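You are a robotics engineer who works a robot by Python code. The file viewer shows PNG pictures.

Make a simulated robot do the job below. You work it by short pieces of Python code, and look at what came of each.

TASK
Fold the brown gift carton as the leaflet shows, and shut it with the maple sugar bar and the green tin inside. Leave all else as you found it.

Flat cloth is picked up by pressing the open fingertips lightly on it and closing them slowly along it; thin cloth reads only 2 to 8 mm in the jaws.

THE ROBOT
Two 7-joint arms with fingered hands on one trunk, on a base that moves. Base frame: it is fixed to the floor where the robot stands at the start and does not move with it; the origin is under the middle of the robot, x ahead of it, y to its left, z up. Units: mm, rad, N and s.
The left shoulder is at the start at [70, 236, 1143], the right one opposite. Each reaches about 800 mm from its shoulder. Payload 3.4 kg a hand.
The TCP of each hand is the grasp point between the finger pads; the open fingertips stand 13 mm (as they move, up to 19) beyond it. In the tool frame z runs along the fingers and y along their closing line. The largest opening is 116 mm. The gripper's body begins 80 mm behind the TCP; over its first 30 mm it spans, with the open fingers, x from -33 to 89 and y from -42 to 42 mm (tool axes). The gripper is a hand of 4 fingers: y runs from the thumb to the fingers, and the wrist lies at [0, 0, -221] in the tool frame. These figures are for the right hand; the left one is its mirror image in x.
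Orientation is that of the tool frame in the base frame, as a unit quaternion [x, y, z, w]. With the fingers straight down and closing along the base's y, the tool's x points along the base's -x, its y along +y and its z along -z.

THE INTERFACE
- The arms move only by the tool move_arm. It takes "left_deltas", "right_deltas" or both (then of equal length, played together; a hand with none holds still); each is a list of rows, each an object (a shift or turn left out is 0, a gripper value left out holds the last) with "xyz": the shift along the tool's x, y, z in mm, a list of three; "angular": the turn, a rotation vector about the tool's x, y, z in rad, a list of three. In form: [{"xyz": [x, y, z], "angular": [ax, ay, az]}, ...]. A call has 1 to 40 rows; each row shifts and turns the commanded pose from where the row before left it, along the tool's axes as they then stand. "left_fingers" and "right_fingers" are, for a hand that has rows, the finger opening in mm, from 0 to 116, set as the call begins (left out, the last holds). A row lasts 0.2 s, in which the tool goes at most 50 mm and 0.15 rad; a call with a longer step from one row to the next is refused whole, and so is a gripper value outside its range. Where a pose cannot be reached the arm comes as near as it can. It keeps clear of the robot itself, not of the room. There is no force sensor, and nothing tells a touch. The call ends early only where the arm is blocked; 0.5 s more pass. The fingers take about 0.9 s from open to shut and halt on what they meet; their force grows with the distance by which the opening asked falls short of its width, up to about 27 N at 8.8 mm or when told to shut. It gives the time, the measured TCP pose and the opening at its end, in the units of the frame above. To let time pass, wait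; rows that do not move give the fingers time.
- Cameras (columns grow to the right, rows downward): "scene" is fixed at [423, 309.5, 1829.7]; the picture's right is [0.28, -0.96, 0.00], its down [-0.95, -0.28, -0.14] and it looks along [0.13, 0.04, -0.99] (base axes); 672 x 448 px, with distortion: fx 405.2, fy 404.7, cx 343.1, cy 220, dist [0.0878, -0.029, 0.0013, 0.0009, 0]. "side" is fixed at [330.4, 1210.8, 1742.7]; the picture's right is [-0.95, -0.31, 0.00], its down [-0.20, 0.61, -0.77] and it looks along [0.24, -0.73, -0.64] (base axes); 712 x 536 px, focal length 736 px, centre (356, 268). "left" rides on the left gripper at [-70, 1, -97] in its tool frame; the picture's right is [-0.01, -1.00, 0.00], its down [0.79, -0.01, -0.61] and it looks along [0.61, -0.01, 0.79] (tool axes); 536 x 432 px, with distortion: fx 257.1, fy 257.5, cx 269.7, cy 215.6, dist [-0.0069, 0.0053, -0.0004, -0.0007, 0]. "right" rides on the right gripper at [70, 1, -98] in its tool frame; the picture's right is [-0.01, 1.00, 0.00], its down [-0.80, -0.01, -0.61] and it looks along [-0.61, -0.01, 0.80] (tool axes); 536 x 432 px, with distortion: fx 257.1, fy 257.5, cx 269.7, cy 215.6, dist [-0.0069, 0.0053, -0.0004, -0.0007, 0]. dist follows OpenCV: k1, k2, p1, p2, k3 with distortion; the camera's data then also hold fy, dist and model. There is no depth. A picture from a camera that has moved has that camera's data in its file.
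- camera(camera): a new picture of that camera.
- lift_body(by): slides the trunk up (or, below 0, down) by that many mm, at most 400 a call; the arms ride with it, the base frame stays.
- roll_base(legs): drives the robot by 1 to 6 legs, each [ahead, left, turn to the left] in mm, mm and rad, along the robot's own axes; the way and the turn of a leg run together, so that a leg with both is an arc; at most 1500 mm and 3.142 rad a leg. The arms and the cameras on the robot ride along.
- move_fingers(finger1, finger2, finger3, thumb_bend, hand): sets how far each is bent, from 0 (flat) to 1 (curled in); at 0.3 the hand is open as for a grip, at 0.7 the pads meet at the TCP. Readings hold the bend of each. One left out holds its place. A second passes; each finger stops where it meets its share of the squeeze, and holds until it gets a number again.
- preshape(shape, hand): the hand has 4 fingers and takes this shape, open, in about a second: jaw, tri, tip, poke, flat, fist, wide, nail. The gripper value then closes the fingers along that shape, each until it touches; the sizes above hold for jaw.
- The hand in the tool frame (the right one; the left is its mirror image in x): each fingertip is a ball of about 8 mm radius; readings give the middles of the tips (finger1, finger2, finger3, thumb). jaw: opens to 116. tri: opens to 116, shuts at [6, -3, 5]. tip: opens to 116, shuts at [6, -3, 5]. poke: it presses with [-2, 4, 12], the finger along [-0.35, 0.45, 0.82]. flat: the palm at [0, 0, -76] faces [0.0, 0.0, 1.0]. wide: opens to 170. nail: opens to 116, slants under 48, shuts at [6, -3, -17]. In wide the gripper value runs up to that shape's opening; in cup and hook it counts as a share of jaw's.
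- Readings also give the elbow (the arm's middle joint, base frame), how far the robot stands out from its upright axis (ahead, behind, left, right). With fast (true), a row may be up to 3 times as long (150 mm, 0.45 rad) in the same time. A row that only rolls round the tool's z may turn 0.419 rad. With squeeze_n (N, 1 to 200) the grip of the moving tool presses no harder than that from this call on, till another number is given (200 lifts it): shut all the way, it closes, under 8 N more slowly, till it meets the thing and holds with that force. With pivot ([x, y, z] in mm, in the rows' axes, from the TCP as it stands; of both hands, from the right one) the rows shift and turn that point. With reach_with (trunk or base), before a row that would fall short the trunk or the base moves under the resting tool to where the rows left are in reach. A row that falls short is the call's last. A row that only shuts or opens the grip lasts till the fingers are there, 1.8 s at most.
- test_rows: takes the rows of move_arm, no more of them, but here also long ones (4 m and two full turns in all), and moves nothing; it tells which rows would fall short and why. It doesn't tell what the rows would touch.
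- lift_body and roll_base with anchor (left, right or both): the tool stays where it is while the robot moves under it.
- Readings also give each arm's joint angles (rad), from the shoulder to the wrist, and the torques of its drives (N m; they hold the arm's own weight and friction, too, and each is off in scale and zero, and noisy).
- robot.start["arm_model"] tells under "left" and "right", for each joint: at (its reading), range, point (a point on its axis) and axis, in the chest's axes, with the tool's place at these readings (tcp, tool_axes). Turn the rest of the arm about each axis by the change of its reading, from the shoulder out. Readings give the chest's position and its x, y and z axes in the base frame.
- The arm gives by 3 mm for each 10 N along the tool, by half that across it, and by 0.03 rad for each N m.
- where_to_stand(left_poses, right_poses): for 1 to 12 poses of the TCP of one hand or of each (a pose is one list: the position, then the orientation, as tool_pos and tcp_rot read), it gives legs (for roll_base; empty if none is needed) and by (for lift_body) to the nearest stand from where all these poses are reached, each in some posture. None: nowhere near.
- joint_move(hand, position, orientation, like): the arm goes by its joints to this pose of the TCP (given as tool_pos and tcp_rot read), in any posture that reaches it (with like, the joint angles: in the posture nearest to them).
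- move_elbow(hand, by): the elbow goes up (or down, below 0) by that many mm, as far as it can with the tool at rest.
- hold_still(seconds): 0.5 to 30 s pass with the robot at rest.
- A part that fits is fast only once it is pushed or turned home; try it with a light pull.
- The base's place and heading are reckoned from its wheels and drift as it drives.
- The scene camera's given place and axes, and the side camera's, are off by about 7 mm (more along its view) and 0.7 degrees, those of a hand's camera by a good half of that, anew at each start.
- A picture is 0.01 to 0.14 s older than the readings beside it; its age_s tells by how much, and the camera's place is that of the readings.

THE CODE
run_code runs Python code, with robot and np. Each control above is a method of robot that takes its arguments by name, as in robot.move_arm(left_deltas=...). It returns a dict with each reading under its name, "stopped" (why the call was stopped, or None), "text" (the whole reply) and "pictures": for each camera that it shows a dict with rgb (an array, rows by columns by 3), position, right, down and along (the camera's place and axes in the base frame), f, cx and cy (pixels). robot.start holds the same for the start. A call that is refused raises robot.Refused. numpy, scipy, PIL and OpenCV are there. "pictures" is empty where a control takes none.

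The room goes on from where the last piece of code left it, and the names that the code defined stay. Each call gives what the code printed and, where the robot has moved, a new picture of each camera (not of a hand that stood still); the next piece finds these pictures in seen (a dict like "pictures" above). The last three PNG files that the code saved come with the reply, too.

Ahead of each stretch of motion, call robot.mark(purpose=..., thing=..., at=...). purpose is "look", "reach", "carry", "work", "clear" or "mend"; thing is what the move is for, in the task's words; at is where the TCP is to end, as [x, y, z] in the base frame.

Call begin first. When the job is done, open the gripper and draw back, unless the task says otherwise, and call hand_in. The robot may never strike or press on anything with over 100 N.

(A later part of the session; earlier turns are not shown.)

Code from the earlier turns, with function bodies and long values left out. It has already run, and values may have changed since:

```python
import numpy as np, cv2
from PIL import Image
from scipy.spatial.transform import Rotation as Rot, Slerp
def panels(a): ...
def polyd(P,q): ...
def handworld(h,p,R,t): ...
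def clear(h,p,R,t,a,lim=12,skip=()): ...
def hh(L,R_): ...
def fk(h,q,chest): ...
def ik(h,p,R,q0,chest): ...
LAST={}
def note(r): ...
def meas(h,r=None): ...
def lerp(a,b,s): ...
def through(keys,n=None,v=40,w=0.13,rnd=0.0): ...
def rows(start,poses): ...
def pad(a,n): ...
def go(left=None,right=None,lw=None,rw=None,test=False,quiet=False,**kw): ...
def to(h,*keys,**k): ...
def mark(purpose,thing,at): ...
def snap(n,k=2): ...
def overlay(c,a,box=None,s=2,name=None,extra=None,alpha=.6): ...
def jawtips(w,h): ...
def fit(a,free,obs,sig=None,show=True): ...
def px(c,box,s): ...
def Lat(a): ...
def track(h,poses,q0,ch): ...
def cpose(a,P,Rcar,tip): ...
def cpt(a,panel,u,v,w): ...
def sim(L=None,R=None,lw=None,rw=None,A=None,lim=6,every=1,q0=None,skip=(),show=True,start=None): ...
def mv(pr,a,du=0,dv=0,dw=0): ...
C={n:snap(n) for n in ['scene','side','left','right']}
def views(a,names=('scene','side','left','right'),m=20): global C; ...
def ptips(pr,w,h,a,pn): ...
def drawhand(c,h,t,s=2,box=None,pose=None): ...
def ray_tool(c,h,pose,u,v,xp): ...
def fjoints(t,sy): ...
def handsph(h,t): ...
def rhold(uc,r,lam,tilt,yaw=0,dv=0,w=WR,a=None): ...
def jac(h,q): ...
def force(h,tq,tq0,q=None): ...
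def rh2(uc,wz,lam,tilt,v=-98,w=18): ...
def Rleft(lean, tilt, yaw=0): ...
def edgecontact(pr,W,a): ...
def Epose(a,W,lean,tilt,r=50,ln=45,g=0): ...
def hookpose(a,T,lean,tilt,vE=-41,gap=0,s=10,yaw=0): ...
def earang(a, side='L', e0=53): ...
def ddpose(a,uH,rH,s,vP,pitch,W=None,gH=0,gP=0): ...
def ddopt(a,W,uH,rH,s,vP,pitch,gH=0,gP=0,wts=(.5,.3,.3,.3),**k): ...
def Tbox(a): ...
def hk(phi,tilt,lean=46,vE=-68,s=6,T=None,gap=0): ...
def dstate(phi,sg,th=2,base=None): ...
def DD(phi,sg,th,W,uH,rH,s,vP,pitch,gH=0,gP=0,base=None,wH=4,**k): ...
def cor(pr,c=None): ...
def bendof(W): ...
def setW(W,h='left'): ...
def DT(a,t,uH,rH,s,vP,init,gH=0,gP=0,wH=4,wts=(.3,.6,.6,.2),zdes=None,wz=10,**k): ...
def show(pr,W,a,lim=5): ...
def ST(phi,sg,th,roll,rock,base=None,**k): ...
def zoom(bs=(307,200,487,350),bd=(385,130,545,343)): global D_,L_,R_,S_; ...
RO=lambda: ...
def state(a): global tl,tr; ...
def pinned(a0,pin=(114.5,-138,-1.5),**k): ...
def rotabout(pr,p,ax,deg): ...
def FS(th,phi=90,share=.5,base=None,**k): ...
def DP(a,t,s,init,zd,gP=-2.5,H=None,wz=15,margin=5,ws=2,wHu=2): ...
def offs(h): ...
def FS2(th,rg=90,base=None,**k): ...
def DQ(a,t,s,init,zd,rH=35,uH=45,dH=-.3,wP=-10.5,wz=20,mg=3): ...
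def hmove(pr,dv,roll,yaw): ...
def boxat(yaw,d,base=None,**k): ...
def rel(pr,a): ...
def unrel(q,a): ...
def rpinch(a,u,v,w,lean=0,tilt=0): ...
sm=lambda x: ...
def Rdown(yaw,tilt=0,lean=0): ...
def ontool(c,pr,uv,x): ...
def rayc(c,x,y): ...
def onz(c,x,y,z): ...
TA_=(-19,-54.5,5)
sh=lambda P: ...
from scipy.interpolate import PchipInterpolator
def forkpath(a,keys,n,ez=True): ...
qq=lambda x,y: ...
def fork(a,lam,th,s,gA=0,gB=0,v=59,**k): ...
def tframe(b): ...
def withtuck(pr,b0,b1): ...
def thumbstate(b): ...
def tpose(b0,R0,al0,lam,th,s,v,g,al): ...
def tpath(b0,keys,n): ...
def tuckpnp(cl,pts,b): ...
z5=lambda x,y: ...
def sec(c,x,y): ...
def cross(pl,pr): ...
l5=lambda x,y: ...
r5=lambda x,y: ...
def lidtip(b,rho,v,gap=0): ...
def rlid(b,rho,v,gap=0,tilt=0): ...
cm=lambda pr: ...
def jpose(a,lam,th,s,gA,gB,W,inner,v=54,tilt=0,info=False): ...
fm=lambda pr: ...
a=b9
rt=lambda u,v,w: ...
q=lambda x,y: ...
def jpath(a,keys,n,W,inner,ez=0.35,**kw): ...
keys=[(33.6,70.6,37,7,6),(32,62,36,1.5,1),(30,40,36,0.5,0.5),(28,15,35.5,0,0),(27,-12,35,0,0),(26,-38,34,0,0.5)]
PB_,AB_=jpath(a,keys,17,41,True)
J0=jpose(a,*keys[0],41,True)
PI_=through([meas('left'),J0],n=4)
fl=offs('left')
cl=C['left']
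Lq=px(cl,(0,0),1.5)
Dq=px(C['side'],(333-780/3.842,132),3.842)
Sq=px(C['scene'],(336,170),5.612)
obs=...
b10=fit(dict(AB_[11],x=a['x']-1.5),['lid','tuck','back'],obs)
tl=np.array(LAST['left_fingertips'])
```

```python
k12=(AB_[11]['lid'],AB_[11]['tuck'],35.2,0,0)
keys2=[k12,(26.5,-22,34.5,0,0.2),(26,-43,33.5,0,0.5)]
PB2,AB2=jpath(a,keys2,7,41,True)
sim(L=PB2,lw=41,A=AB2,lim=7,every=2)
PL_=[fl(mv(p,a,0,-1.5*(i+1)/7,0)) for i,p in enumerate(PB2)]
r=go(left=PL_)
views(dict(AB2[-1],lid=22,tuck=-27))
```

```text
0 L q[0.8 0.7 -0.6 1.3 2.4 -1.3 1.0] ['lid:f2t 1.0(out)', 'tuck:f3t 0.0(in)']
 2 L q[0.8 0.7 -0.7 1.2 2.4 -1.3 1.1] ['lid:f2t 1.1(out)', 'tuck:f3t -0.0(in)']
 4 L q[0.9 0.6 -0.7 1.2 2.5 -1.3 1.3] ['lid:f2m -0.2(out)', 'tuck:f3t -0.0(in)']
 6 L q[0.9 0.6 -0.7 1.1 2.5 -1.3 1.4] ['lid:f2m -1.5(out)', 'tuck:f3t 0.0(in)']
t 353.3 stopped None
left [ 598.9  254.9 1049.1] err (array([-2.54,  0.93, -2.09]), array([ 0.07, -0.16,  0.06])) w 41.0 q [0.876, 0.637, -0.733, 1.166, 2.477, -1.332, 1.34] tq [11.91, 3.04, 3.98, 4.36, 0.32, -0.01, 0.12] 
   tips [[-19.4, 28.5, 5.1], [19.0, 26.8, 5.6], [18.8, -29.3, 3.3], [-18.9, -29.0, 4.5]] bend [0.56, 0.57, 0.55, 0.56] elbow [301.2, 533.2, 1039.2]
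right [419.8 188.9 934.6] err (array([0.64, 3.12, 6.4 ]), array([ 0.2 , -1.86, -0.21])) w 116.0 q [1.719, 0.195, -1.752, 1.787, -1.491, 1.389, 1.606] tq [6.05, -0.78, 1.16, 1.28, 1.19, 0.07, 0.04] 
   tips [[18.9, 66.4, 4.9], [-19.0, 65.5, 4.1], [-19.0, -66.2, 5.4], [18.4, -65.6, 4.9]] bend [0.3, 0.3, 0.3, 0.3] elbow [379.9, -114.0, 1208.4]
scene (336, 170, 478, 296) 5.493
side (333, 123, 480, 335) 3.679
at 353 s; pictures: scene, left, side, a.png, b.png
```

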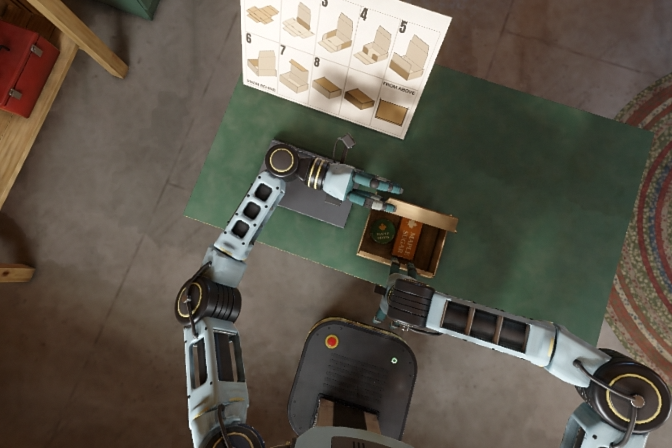

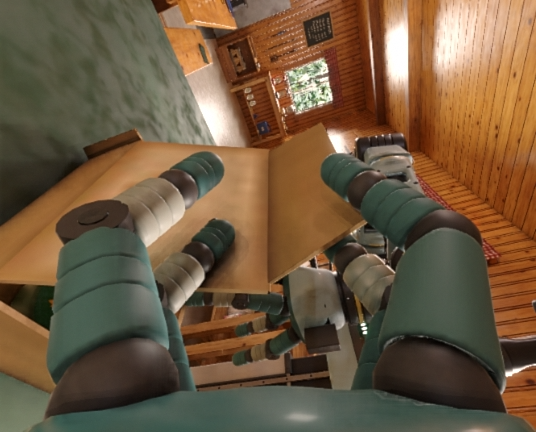

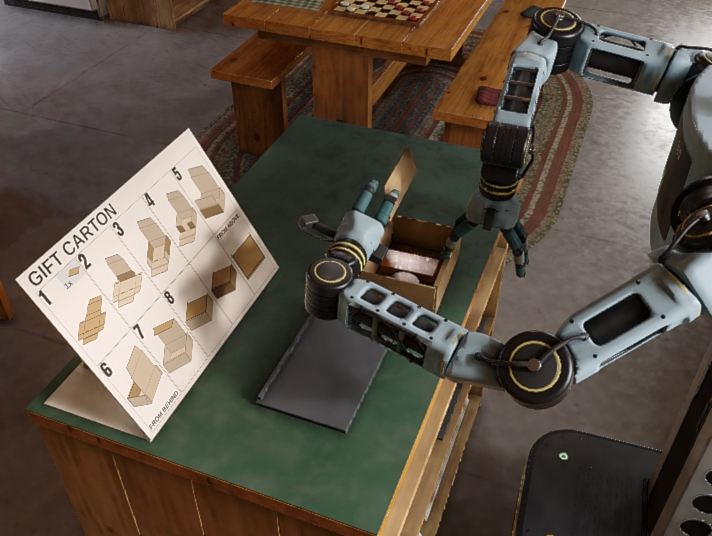

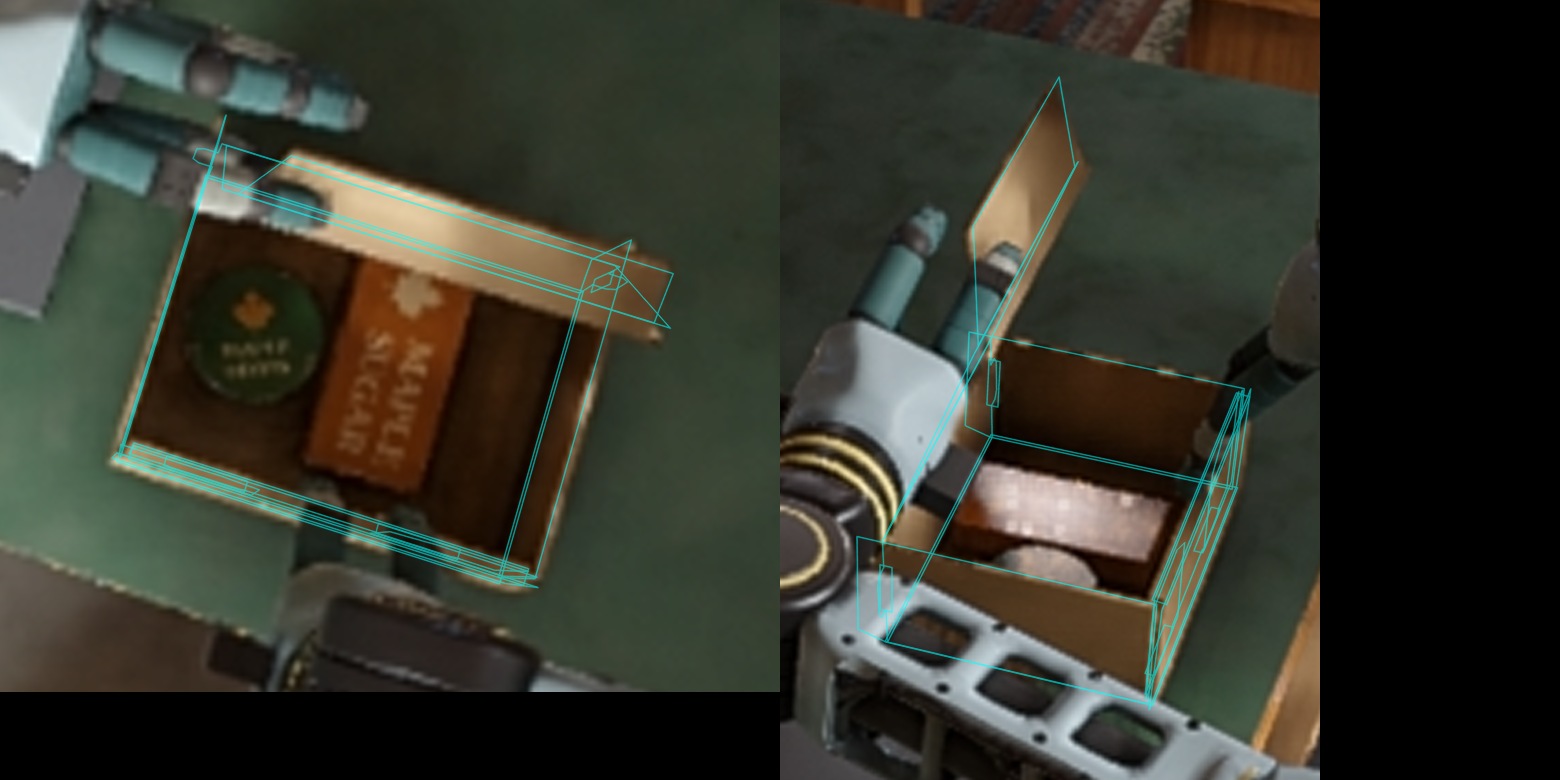

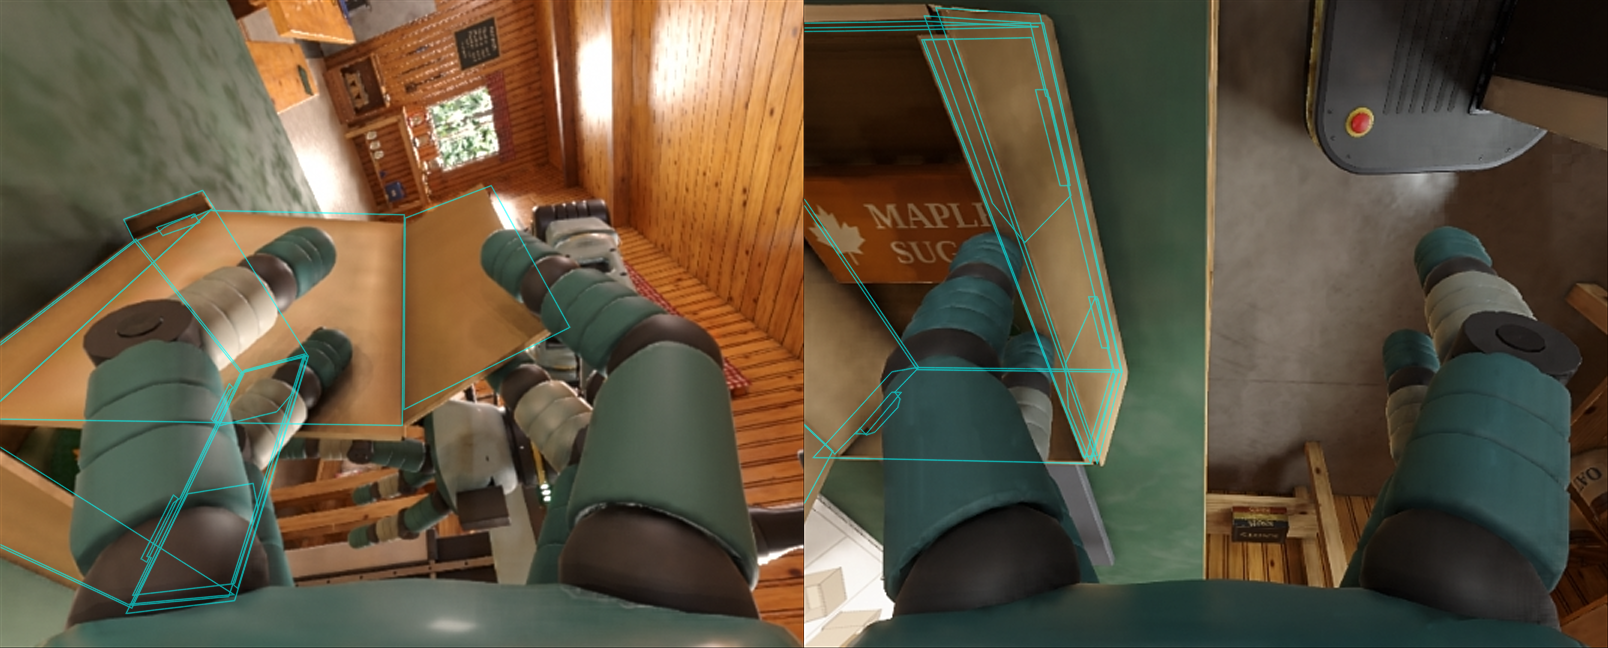

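```python
keys3=[keys2[-1],(27,-12,35,0,0),(28,15,35.5,0,0),(29,40,36,1,1),(30,58,36,4,3)]
PB3,AB3=jpath(a,keys3,12,41,True)
PL_=[fl(mv(p,a,0,-1.5,0)) for p in PB3]
r=go(left=PL_)
views(dict(AB3[-1],lid=31,tuck=55))
```

```text
t 356.6 stopped None
left [ 554.5  256.  1041.7] err (array([-2.17,  0.81, -1.32]), array([ 0.06, -0.02,  0.13])) w 42.1 q [0.613, 0.649, -0.471, 1.426, 2.32, -1.318, 0.216] tq [12.01, 3.34, 4.51, 5.08, 0.77, 0.0, 0.08] 
   tips [[-19.4, 28.5, 5.1], [18.4, 29.3, 3.9], [18.9, -28.8, 5.4], [-18.9, -29.0, 4.5]] bend [0.56, 0.55, 0.55, 0.55] elbow [260.6, 538.3, 1003.2]
right [420.  188.9 934.7] err (array([0.84, 3.12, 6.5 ]), array([ 0.2 , -1.86, -0.21])) w 115.2 q [1.717, 0.195, -1.754, 1.787, -1.492, 1.386, 1.606] tq [5.84, -0.2, 1.16, 0.95, 1.17, -0.1, 0.02] 
   tips [[18.9, 66.4, 4.9], [-19.0, 65.5, 4.1], [-19.0, -66.2, 5.4], [18.4, -65.6, 4.9]] bend [0.3, 0.3, 0.3, 0.3] elbow [380.9, -113.9, 1206.2]
scene (336, 170, 474, 296) 5.652
side (333, 152, 480, 335) 4.262
at 357 s; pictures: scene, left, side, a.png, b.png
```

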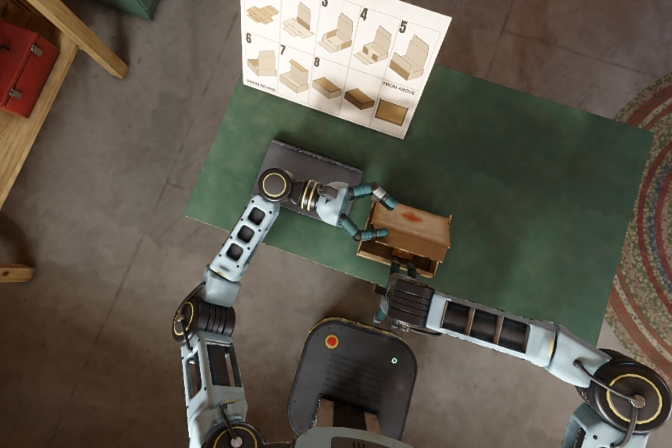

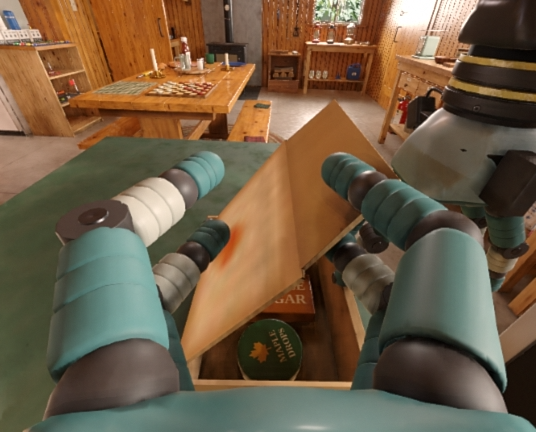

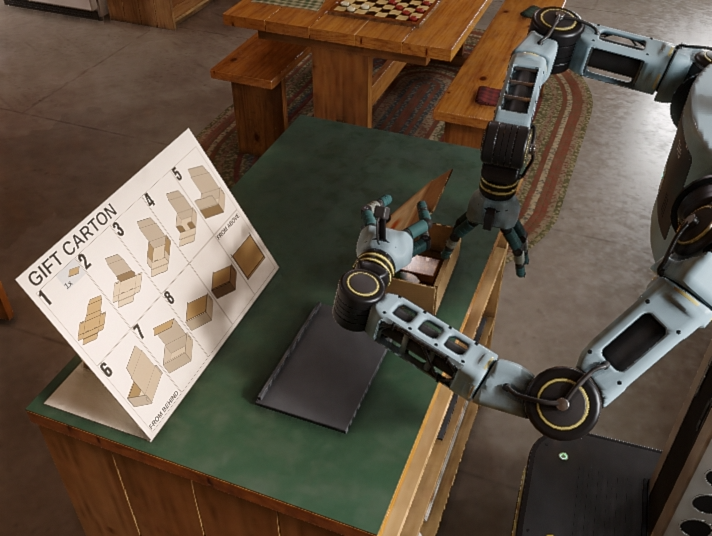

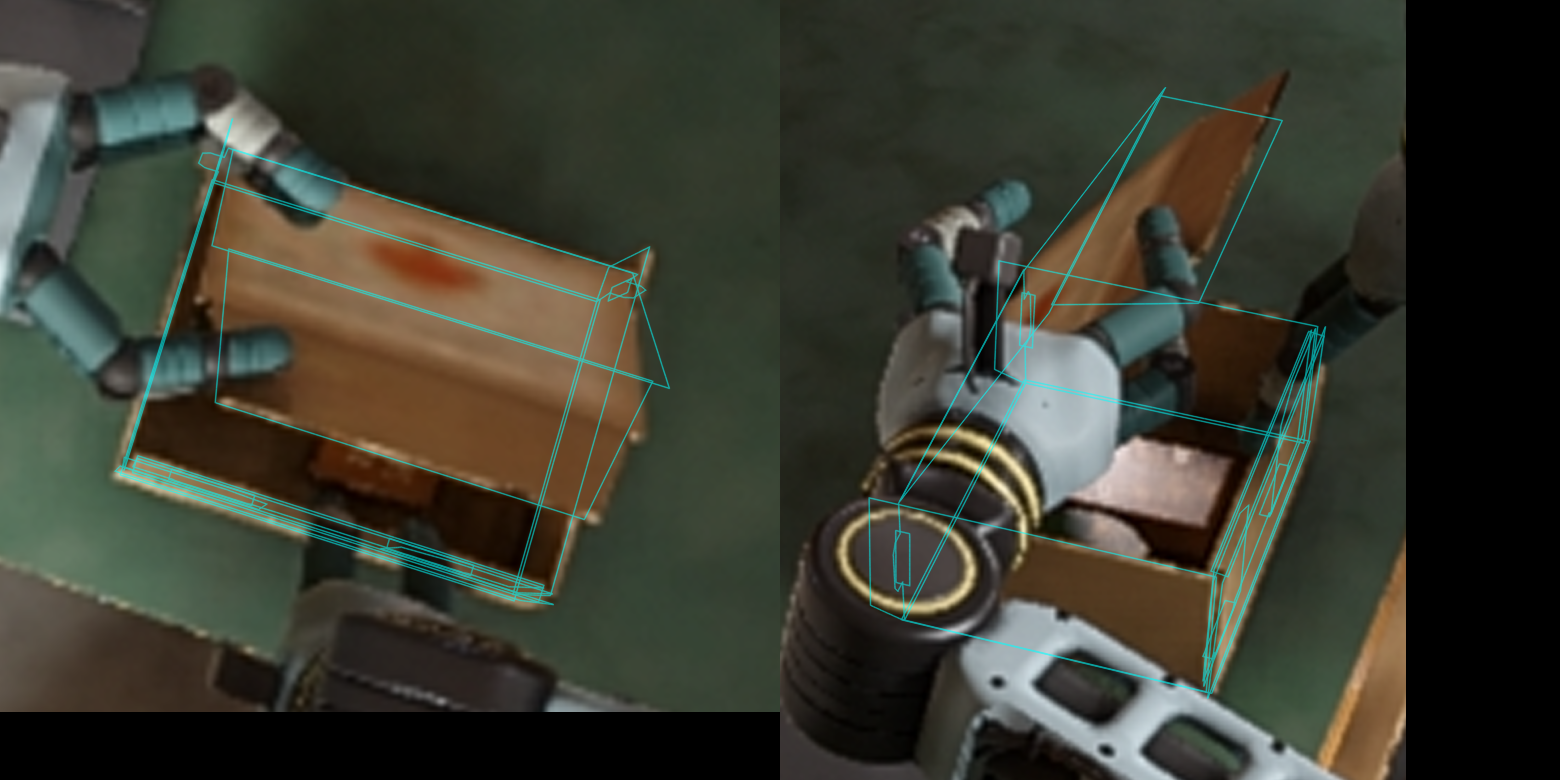

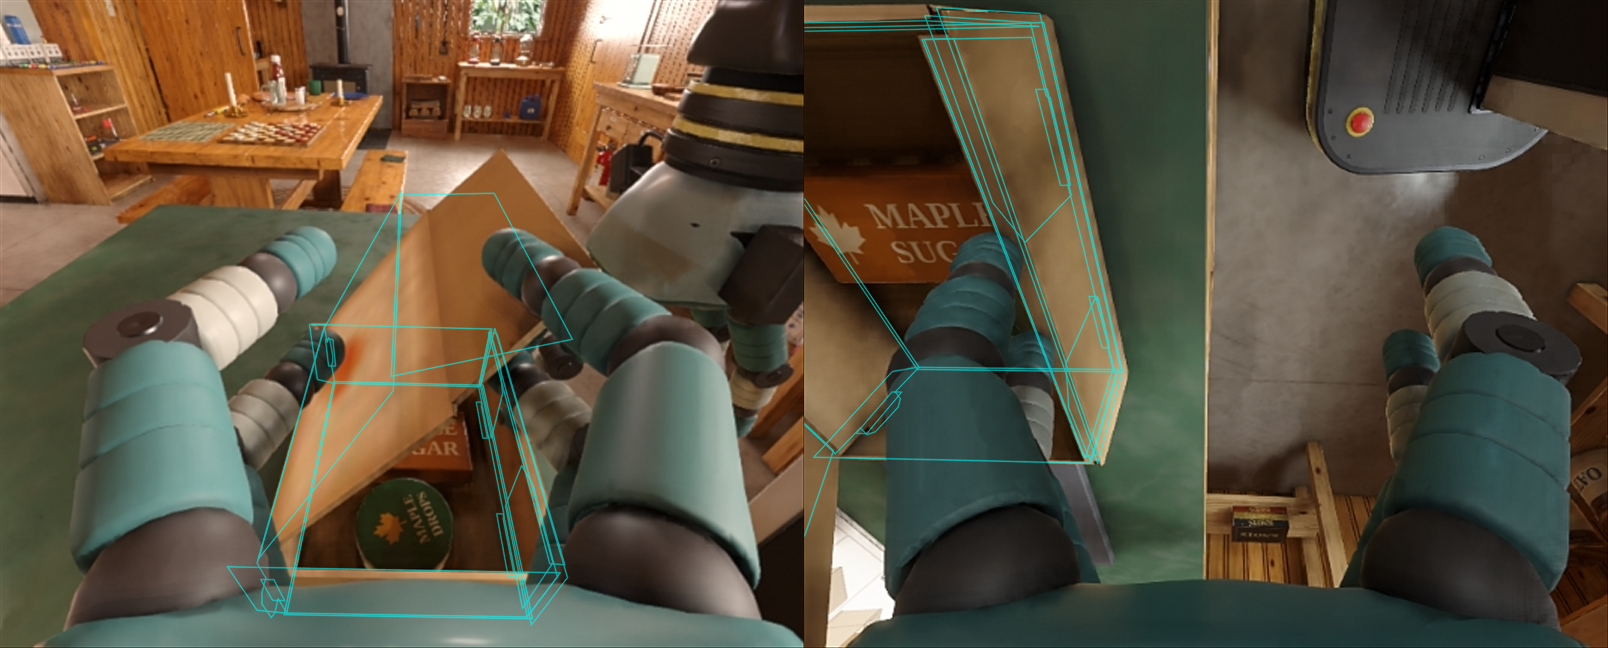

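```python
import time, inspect
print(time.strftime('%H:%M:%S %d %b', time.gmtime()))
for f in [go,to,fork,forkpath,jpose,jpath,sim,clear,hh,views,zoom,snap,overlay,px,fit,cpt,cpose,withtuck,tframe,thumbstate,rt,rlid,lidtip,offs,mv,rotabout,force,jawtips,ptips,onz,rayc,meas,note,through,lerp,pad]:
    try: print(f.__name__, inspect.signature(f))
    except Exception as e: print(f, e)
print(a)
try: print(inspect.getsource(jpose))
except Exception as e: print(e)
C=snap()
views(a)
```

```text
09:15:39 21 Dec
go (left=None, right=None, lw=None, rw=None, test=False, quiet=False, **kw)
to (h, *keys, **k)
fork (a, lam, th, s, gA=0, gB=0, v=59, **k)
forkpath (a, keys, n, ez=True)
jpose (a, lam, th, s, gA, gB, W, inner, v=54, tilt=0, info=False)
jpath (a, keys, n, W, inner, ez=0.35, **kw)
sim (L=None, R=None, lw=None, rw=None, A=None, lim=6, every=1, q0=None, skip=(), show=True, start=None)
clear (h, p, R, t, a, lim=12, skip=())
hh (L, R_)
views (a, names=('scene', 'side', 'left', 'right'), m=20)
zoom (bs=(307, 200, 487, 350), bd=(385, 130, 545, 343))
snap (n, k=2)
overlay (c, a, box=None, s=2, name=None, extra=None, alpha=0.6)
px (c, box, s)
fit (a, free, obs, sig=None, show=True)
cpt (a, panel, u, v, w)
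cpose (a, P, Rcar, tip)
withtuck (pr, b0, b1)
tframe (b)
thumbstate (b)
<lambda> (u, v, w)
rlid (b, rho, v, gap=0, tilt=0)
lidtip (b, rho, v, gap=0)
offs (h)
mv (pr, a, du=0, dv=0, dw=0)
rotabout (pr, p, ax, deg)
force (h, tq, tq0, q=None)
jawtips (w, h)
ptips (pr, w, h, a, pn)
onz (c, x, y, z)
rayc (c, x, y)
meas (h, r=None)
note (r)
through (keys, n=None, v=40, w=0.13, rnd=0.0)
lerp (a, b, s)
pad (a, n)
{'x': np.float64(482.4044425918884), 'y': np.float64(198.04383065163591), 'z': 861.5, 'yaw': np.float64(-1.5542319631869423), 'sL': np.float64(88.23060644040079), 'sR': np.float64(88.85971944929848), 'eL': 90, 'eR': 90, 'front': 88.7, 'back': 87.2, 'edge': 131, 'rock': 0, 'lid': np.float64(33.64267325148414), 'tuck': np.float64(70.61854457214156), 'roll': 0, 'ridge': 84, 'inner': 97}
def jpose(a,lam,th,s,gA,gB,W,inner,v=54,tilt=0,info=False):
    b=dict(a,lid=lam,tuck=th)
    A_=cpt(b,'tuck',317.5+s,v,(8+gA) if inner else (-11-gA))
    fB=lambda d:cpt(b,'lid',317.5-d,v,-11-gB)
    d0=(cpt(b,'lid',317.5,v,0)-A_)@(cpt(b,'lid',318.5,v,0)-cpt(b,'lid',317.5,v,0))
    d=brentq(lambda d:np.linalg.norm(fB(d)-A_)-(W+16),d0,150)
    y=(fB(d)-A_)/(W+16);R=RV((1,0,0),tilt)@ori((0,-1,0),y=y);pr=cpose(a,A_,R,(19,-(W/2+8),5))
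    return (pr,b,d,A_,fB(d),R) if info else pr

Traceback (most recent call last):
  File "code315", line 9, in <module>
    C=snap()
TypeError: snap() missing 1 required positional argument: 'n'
at 357 s; pictures: none, as the robot has not moved
```

```python
a=dict(a,lid=40,tuck=15)
views(a)
print(TA_)
print({k:v for k,v in LAST.items() if k not in('text','pictures')})
```

```text
scene (336, 170, 470, 296) 5.821
side (333, 152, 480, 335) 4.262
(-19, -54.5, 5)
{'stopped': None, 't': 356.6, 'left_tool_pos': [554.5, 256.0, 1041.7], 'left_tcp_rot': [-0.5, -0.499, 0.511, -0.49], 'left_width': 42.1, 'left_shape': 'jaw', 'left_bend': [0.56, 0.55, 0.55, 0.55], 'left_fingertips': [[-19.4, 28.5, 5.1], [18.4, 29.3, 3.9], [18.9, -28.8, 5.4], [-18.9, -29.0, 4.5]], 'left_joint angles': [0.613, 0.649, -0.471, 1.426, 2.32, -1.318, 0.216], 'left_joint torques': [12.01, 3.34, 4.51, 5.08, 0.77, 0.0, 0.08], 'left_elbow': [260.6, 538.3, 1003.2], 'right_tool_pos': [420.0, 188.9, 934.7], 'right_tcp_rot': [-0.695, 0.718, -0.008, 0.012], 'right_width': 115.2, 'right_shape': 'jaw', 'right_bend': [0.3, 0.3, 0.3, 0.3], 'right_fingertips': [[18.9, 66.4, 4.9], [-19.0, 65.5, 4.1], [-19.0, -66.2, 5.4], [18.4, -65.6, 4.9]], 'right_joint angles': [1.717, 0.195, -1.754, 1.787, -1.492, 1.386, 1.606], 'right_joint torques': [5.84, -0.2, 1.16, 0.95, 1.17, -0.1, 0.02], 'right_elbow': [380.9, -113.9, 1206.2], 'trunk travel left (down, up)': [-680.0, 260.0], 'robot x, y, heading': [42.3, 145.7, -0.0], 'stands out': [577.0, 263.0, 465.0, 314.0], 'chest position': [43.5, 150.5, 1174.1], 'chest axes': [[1.0, -0.0008, -0.0017], [0.0008, 1.0, -0.0009], [0.0017, 0.0009, 1.0]], "left joints allow a turn about the tool's z of": [3.316, -2.967], "right joints allow a turn about the tool's z of": [1.396, -4.538]}
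at 357 s; pictures: a.png, b.png
```

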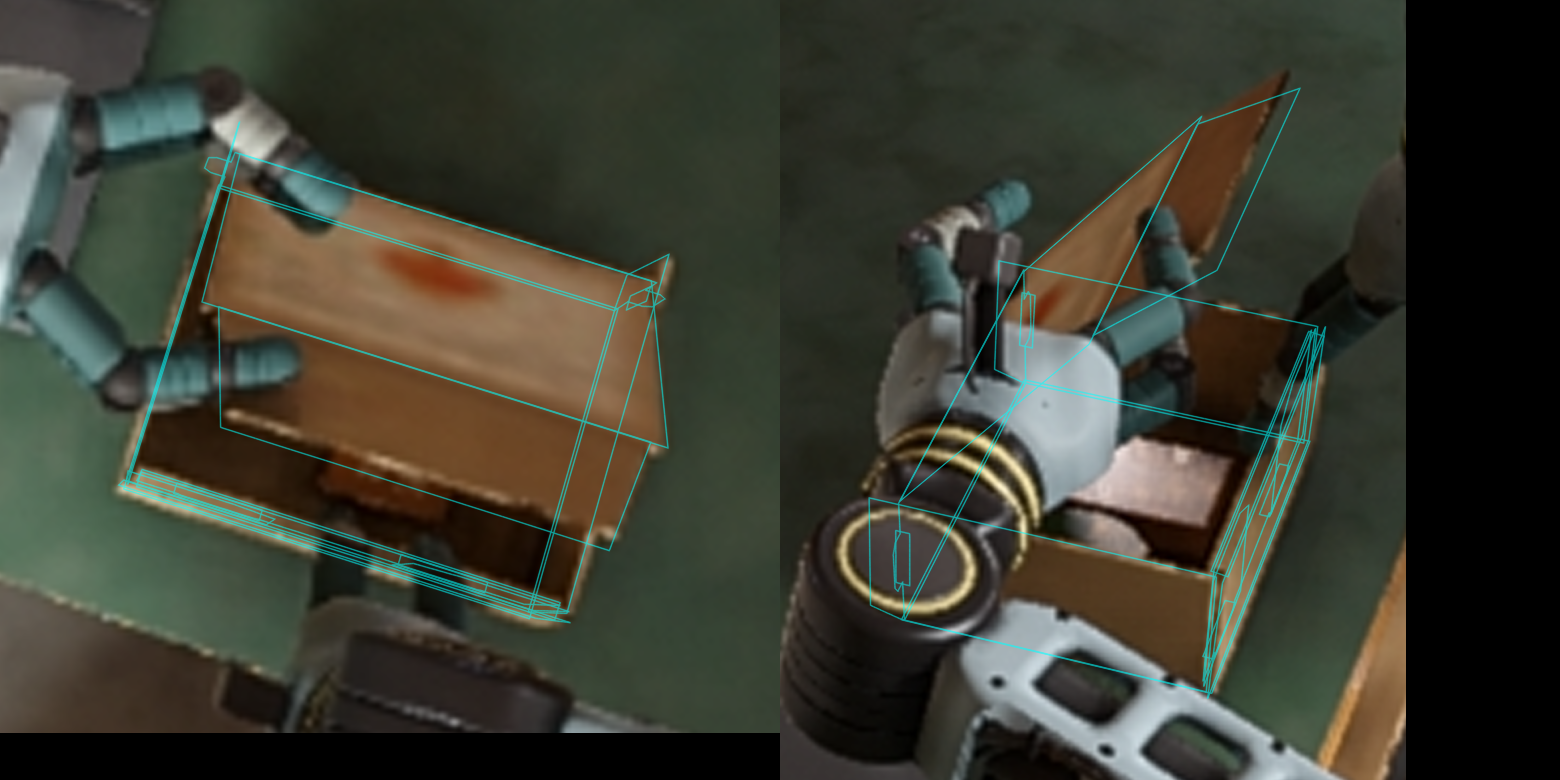

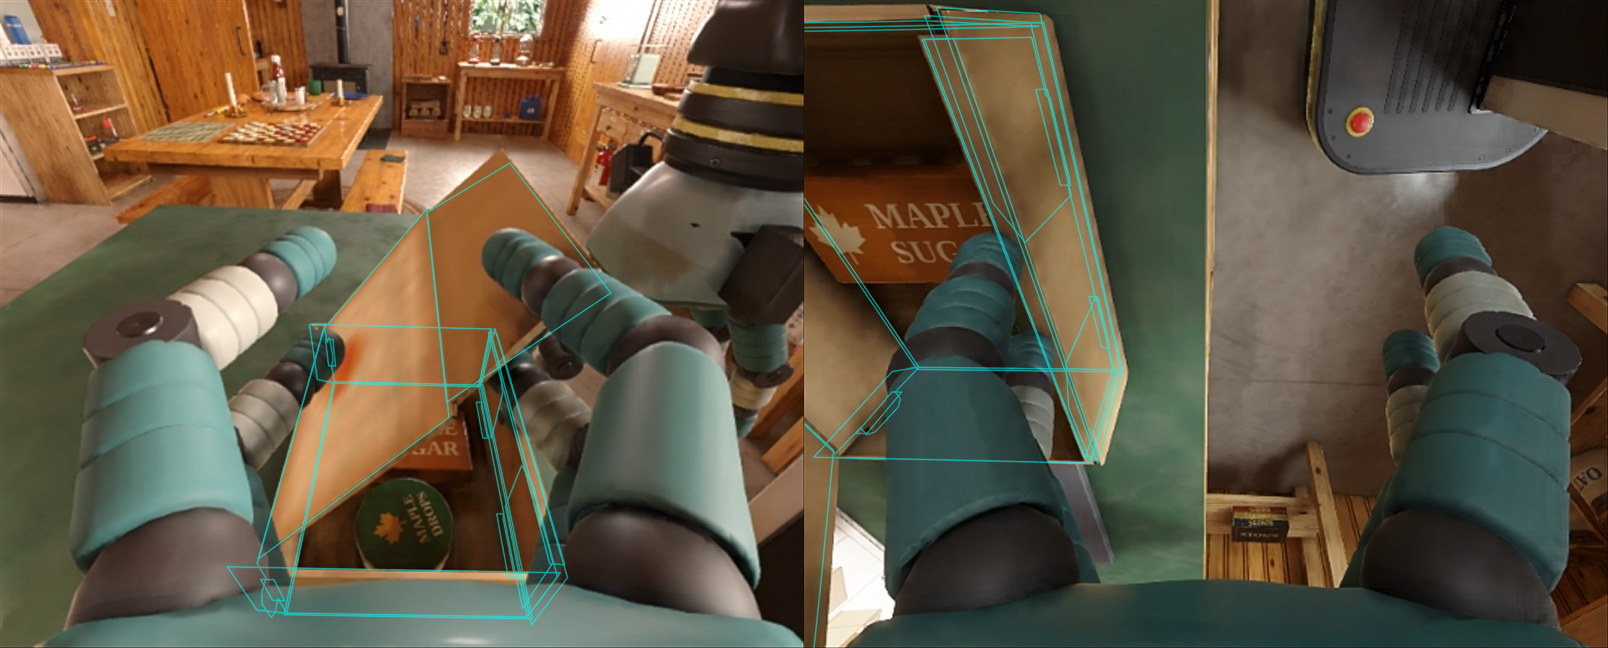

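```python
import types,dis
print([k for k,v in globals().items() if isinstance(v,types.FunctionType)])
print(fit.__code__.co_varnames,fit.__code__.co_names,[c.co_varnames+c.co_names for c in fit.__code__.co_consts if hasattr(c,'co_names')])
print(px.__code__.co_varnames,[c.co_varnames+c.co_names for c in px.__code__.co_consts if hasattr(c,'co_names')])
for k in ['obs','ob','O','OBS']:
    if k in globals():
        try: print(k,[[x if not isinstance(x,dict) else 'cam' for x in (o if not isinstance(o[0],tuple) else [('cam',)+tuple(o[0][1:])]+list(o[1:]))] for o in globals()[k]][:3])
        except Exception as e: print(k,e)
tips=np.array(LAST['left_fingertips'])
for pn in ['lid','tuck']: print(pn,ptips(meas('left'),tips,'left',a,pn).round(1))
print(rel(meas('left'),a))
```

```text
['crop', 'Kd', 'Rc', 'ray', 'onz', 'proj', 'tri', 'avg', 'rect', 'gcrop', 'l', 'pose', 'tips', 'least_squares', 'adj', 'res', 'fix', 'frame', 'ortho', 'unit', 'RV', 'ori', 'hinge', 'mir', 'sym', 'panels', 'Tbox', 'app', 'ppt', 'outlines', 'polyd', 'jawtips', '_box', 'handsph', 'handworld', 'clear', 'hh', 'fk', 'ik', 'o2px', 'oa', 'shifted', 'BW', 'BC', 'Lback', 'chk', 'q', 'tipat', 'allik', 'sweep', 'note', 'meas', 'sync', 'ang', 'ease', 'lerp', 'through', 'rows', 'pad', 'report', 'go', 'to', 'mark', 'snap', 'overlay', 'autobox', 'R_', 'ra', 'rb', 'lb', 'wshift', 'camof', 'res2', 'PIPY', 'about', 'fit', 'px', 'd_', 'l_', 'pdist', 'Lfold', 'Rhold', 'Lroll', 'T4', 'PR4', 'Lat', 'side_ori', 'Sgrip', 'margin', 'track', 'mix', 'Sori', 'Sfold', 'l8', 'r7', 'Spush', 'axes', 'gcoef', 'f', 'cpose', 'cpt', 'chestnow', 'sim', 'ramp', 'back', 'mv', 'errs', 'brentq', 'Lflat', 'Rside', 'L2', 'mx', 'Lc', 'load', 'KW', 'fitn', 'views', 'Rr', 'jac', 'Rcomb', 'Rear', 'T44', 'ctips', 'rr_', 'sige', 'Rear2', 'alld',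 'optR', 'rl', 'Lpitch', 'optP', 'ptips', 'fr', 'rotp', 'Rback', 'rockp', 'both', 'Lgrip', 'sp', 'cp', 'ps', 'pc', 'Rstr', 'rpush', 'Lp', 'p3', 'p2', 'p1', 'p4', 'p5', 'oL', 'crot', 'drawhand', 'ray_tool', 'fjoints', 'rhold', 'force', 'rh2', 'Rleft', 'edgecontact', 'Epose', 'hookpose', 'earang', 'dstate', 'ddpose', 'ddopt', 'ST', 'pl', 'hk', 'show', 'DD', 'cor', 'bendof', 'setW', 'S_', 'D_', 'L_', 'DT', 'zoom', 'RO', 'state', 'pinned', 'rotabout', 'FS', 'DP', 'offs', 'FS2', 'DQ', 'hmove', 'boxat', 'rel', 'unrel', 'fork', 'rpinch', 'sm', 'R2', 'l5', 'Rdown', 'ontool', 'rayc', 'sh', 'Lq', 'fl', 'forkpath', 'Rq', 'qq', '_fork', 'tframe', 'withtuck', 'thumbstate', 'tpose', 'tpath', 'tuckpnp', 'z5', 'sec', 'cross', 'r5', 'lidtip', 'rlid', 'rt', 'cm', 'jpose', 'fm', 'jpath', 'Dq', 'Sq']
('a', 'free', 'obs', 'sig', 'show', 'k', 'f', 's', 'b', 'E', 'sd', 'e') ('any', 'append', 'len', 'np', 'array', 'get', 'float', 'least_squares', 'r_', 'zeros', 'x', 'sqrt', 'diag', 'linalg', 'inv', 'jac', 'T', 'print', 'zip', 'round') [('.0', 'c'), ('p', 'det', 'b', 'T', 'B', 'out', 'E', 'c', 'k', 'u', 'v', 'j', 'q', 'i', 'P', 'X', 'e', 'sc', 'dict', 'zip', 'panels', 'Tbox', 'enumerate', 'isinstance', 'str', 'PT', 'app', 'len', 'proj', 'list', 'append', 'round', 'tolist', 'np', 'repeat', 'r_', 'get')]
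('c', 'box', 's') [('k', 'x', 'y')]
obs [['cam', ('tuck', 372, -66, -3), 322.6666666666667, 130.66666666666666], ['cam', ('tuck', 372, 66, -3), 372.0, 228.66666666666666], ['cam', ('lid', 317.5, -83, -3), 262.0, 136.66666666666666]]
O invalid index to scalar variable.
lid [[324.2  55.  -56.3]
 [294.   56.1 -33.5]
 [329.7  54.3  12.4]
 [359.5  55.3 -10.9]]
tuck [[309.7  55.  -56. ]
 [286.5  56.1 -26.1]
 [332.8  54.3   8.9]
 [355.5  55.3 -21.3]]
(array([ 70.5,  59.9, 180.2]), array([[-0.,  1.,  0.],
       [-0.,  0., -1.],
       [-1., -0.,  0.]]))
at 357 s; pictures: none, as the robot has not moved
```

```python
Sx=lambda k,x,y:(C['scene'],k,336+x/5.821-0.5+0.5/5.821,170+y/5.821-0.5+0.5/5.821)
Dx=lambda k,x,y:(C['side'],k,333+(x-780)/4.262-0.5+0.5/4.262,152+y/4.262-0.5+0.5/4.262)
Lx=lambda k,x,y:(C['left'],k,x/1.5,y/1.5)
print(C['scene_px'](('tuck',372,-66,-3),619,534)[1:],Sx(('tuck',372,-66,-3),619,534)[1:])
S1=C['scene_px'];D1=C['side_px']
obs=[S1(('tuck',372,-66,-3),619,534),S1(('tuck',372,66,-3),226,414),S1(('lid',317.5,-83,-3),663,449),S1(('lid',317.5,83,-3),203,308),
 D1(('tuck',372,-66,-3),1288-780,71),Lx(('tuck',372,-66,-3),503,150),Lx(('lid',317.5,-83,-3),425,213)]
b=fit(a,['lid','tuck'],obs)
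for pn in ['lid','tuck']: print(pn,ptips(meas('left'),tips,'left',b,pn).round(1))
b2=fit(a,['lid','tuck','x','y','yaw'],obs)
Image.fromarray(overlay(C['left'],b,(150,60,450,330),4)).save('a.png')
```

```text
(('tuck', 372, -66, -3), 442.3410256410256, 261.73846153846154) (('tuck', 372, -66, -3), 441.9250128843841, 261.3227108744202)
{'lid': '42.1+-0.6', 'tuck': '2.9+-2.0'} cam shifts [-0.1 -0.1 -0.   0.  -0.1  0.1  0.1  0.9  0.2]
[(('tuck', 372, -66, -3), [-0.2, 0.1]), (('tuck', 372, 66, -3), [0.1, -0.6]), (('lid', 317.5, -83, -3), [0.5, 0.3]), (('lid', 317.5, 83, -3), [-0.4, -0.5]), (('tuck', 372, -66, -3), [-0.0, 0.4]), (('tuck', 372, -66, -3), [-0.7, 0.6]), (('lid', 317.5, -83, -3), [1.8, -1.6])]
lid [[322.   55.  -61.1]
 [292.8  56.1 -37.1]
 [330.1  54.3   7.4]
 [359.   55.3 -17. ]]
tuck [[319.1  55.  -61.2]
 [291.   56.1 -35.8]
 [330.5  54.3   6.8]
 [358.1  55.3 -19. ]]
{'lid': '41.5+-0.9', 'tuck': '3.8+-1.9', 'x': '480.9+-1.6', 'y': '197.9+-0.9', 'yaw': '-0.9+-0.4'} cam shifts [-0.  -0.1 -0.  -0.  -0.   0.   0.1  1.1 -0.3]
[(('tuck', 372, -66, -3), [-0.1, -0.0]), (('tuck', 372, 66, -3), [-0.1, 0.0]), (('lid', 317.5, -83, -3), [0.5, -0.1]), (('lid', 317.5, 83, -3), [-0.8, -0.0]), (('tuck', 372, -66, -3), [-0.0, 0.1]), (('tuck', 372, -66, -3), [-0.7, 0.4]), (('lid', 317.5, -83, -3), [1.3, -1.7])]
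at 357 s; pictures: a.png
```

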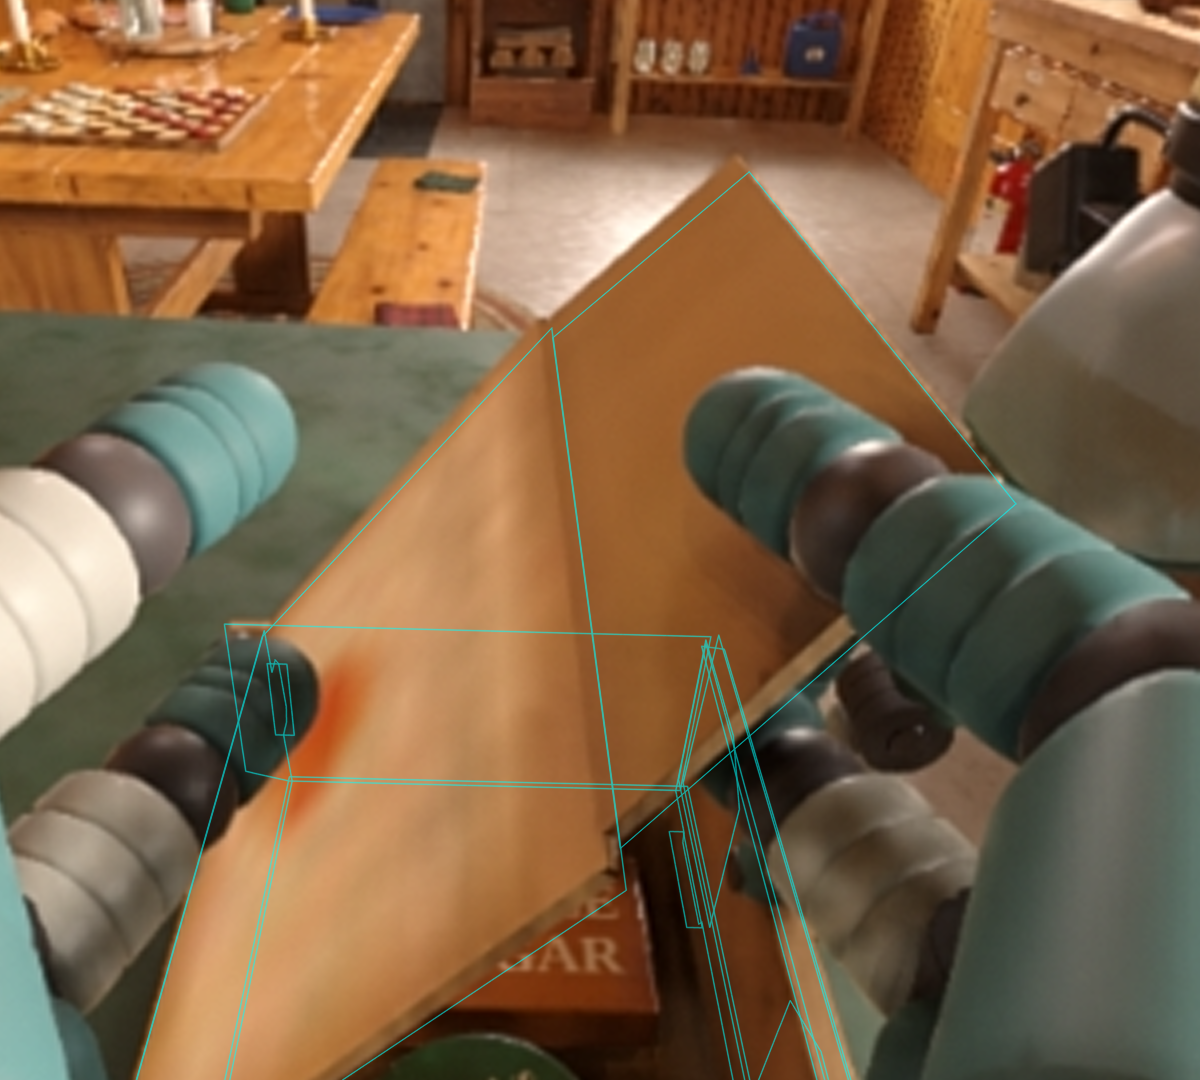

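```python
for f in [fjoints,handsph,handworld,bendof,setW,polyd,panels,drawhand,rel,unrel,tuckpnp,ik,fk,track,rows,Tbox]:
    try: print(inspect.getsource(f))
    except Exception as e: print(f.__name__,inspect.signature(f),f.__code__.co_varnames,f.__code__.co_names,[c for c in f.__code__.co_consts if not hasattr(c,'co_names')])
a=dict(b)
print(clear('left',*meas('left'),tips,a,lim=14))
print(robot.start['arm_model']['left'])
```

```text
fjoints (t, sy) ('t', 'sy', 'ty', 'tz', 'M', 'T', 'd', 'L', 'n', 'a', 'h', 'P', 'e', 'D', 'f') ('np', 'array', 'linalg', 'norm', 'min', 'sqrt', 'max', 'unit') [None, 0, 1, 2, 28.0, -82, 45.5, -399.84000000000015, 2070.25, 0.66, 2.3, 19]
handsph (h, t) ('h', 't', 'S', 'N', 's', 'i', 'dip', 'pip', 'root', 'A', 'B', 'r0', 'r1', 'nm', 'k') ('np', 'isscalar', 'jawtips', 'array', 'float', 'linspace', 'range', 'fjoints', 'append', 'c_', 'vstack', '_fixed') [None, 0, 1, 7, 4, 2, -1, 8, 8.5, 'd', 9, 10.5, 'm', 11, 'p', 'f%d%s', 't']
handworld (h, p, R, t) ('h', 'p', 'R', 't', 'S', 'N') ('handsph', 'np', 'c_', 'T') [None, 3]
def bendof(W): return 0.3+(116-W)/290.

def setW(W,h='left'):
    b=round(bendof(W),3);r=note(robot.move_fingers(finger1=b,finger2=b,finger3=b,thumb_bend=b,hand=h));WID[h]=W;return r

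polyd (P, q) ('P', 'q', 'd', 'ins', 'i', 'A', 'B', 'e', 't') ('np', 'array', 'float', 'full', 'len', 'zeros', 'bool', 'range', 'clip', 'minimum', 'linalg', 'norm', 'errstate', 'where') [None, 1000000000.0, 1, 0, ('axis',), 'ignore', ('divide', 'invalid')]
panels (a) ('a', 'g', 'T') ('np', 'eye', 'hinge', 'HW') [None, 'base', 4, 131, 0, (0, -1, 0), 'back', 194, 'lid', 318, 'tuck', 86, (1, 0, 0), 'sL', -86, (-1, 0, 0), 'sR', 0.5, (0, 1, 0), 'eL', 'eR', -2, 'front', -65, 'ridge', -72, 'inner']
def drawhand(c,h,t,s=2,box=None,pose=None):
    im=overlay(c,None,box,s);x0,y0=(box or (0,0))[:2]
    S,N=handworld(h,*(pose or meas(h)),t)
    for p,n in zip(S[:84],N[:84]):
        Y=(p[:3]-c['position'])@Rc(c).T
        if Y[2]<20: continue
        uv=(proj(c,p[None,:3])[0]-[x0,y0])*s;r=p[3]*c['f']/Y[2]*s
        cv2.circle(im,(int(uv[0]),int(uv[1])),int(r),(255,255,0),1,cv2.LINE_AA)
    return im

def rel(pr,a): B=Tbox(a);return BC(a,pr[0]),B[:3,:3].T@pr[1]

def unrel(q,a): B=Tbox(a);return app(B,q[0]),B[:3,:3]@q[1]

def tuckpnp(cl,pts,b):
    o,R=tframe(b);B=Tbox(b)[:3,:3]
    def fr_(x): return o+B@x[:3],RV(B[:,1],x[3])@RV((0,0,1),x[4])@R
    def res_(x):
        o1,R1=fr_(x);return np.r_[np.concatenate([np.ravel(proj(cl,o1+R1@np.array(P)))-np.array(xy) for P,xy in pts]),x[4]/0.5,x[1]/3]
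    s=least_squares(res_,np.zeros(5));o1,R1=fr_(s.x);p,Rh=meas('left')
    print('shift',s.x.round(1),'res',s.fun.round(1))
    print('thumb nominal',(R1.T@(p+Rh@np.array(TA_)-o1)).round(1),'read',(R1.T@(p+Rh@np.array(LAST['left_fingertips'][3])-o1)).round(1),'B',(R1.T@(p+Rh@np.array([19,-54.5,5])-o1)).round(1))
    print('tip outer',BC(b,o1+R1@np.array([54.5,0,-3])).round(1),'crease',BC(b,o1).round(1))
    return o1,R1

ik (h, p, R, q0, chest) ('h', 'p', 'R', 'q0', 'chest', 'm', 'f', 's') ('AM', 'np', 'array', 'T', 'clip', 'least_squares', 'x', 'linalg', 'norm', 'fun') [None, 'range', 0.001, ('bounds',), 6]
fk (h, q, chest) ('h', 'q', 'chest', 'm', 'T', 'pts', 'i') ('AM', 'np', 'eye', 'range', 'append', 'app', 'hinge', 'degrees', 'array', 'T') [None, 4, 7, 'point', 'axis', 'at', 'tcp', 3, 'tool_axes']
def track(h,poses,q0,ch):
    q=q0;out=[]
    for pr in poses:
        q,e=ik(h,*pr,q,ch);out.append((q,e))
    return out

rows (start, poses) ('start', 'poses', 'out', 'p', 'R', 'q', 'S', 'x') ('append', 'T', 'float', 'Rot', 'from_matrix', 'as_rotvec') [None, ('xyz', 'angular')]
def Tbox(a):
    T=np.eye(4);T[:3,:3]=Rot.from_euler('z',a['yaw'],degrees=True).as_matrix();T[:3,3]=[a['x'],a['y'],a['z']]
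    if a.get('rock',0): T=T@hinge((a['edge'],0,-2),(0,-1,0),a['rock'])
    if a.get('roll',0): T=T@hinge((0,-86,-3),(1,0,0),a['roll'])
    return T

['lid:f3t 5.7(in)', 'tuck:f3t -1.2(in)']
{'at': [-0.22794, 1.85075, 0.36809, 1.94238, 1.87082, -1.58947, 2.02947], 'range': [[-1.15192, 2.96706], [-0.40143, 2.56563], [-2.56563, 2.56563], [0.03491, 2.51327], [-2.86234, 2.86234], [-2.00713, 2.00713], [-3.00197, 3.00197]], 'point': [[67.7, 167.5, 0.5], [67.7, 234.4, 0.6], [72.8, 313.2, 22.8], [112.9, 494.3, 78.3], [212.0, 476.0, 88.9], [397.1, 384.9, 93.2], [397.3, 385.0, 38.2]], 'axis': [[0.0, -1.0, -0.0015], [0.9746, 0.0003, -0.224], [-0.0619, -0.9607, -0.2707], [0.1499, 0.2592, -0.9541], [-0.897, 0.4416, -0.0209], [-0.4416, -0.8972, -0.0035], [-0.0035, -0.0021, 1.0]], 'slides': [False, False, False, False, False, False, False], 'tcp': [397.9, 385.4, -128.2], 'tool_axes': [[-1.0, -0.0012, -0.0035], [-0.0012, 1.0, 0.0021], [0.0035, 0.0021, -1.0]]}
at 357 s; pictures: none, as the robot has not moved
```

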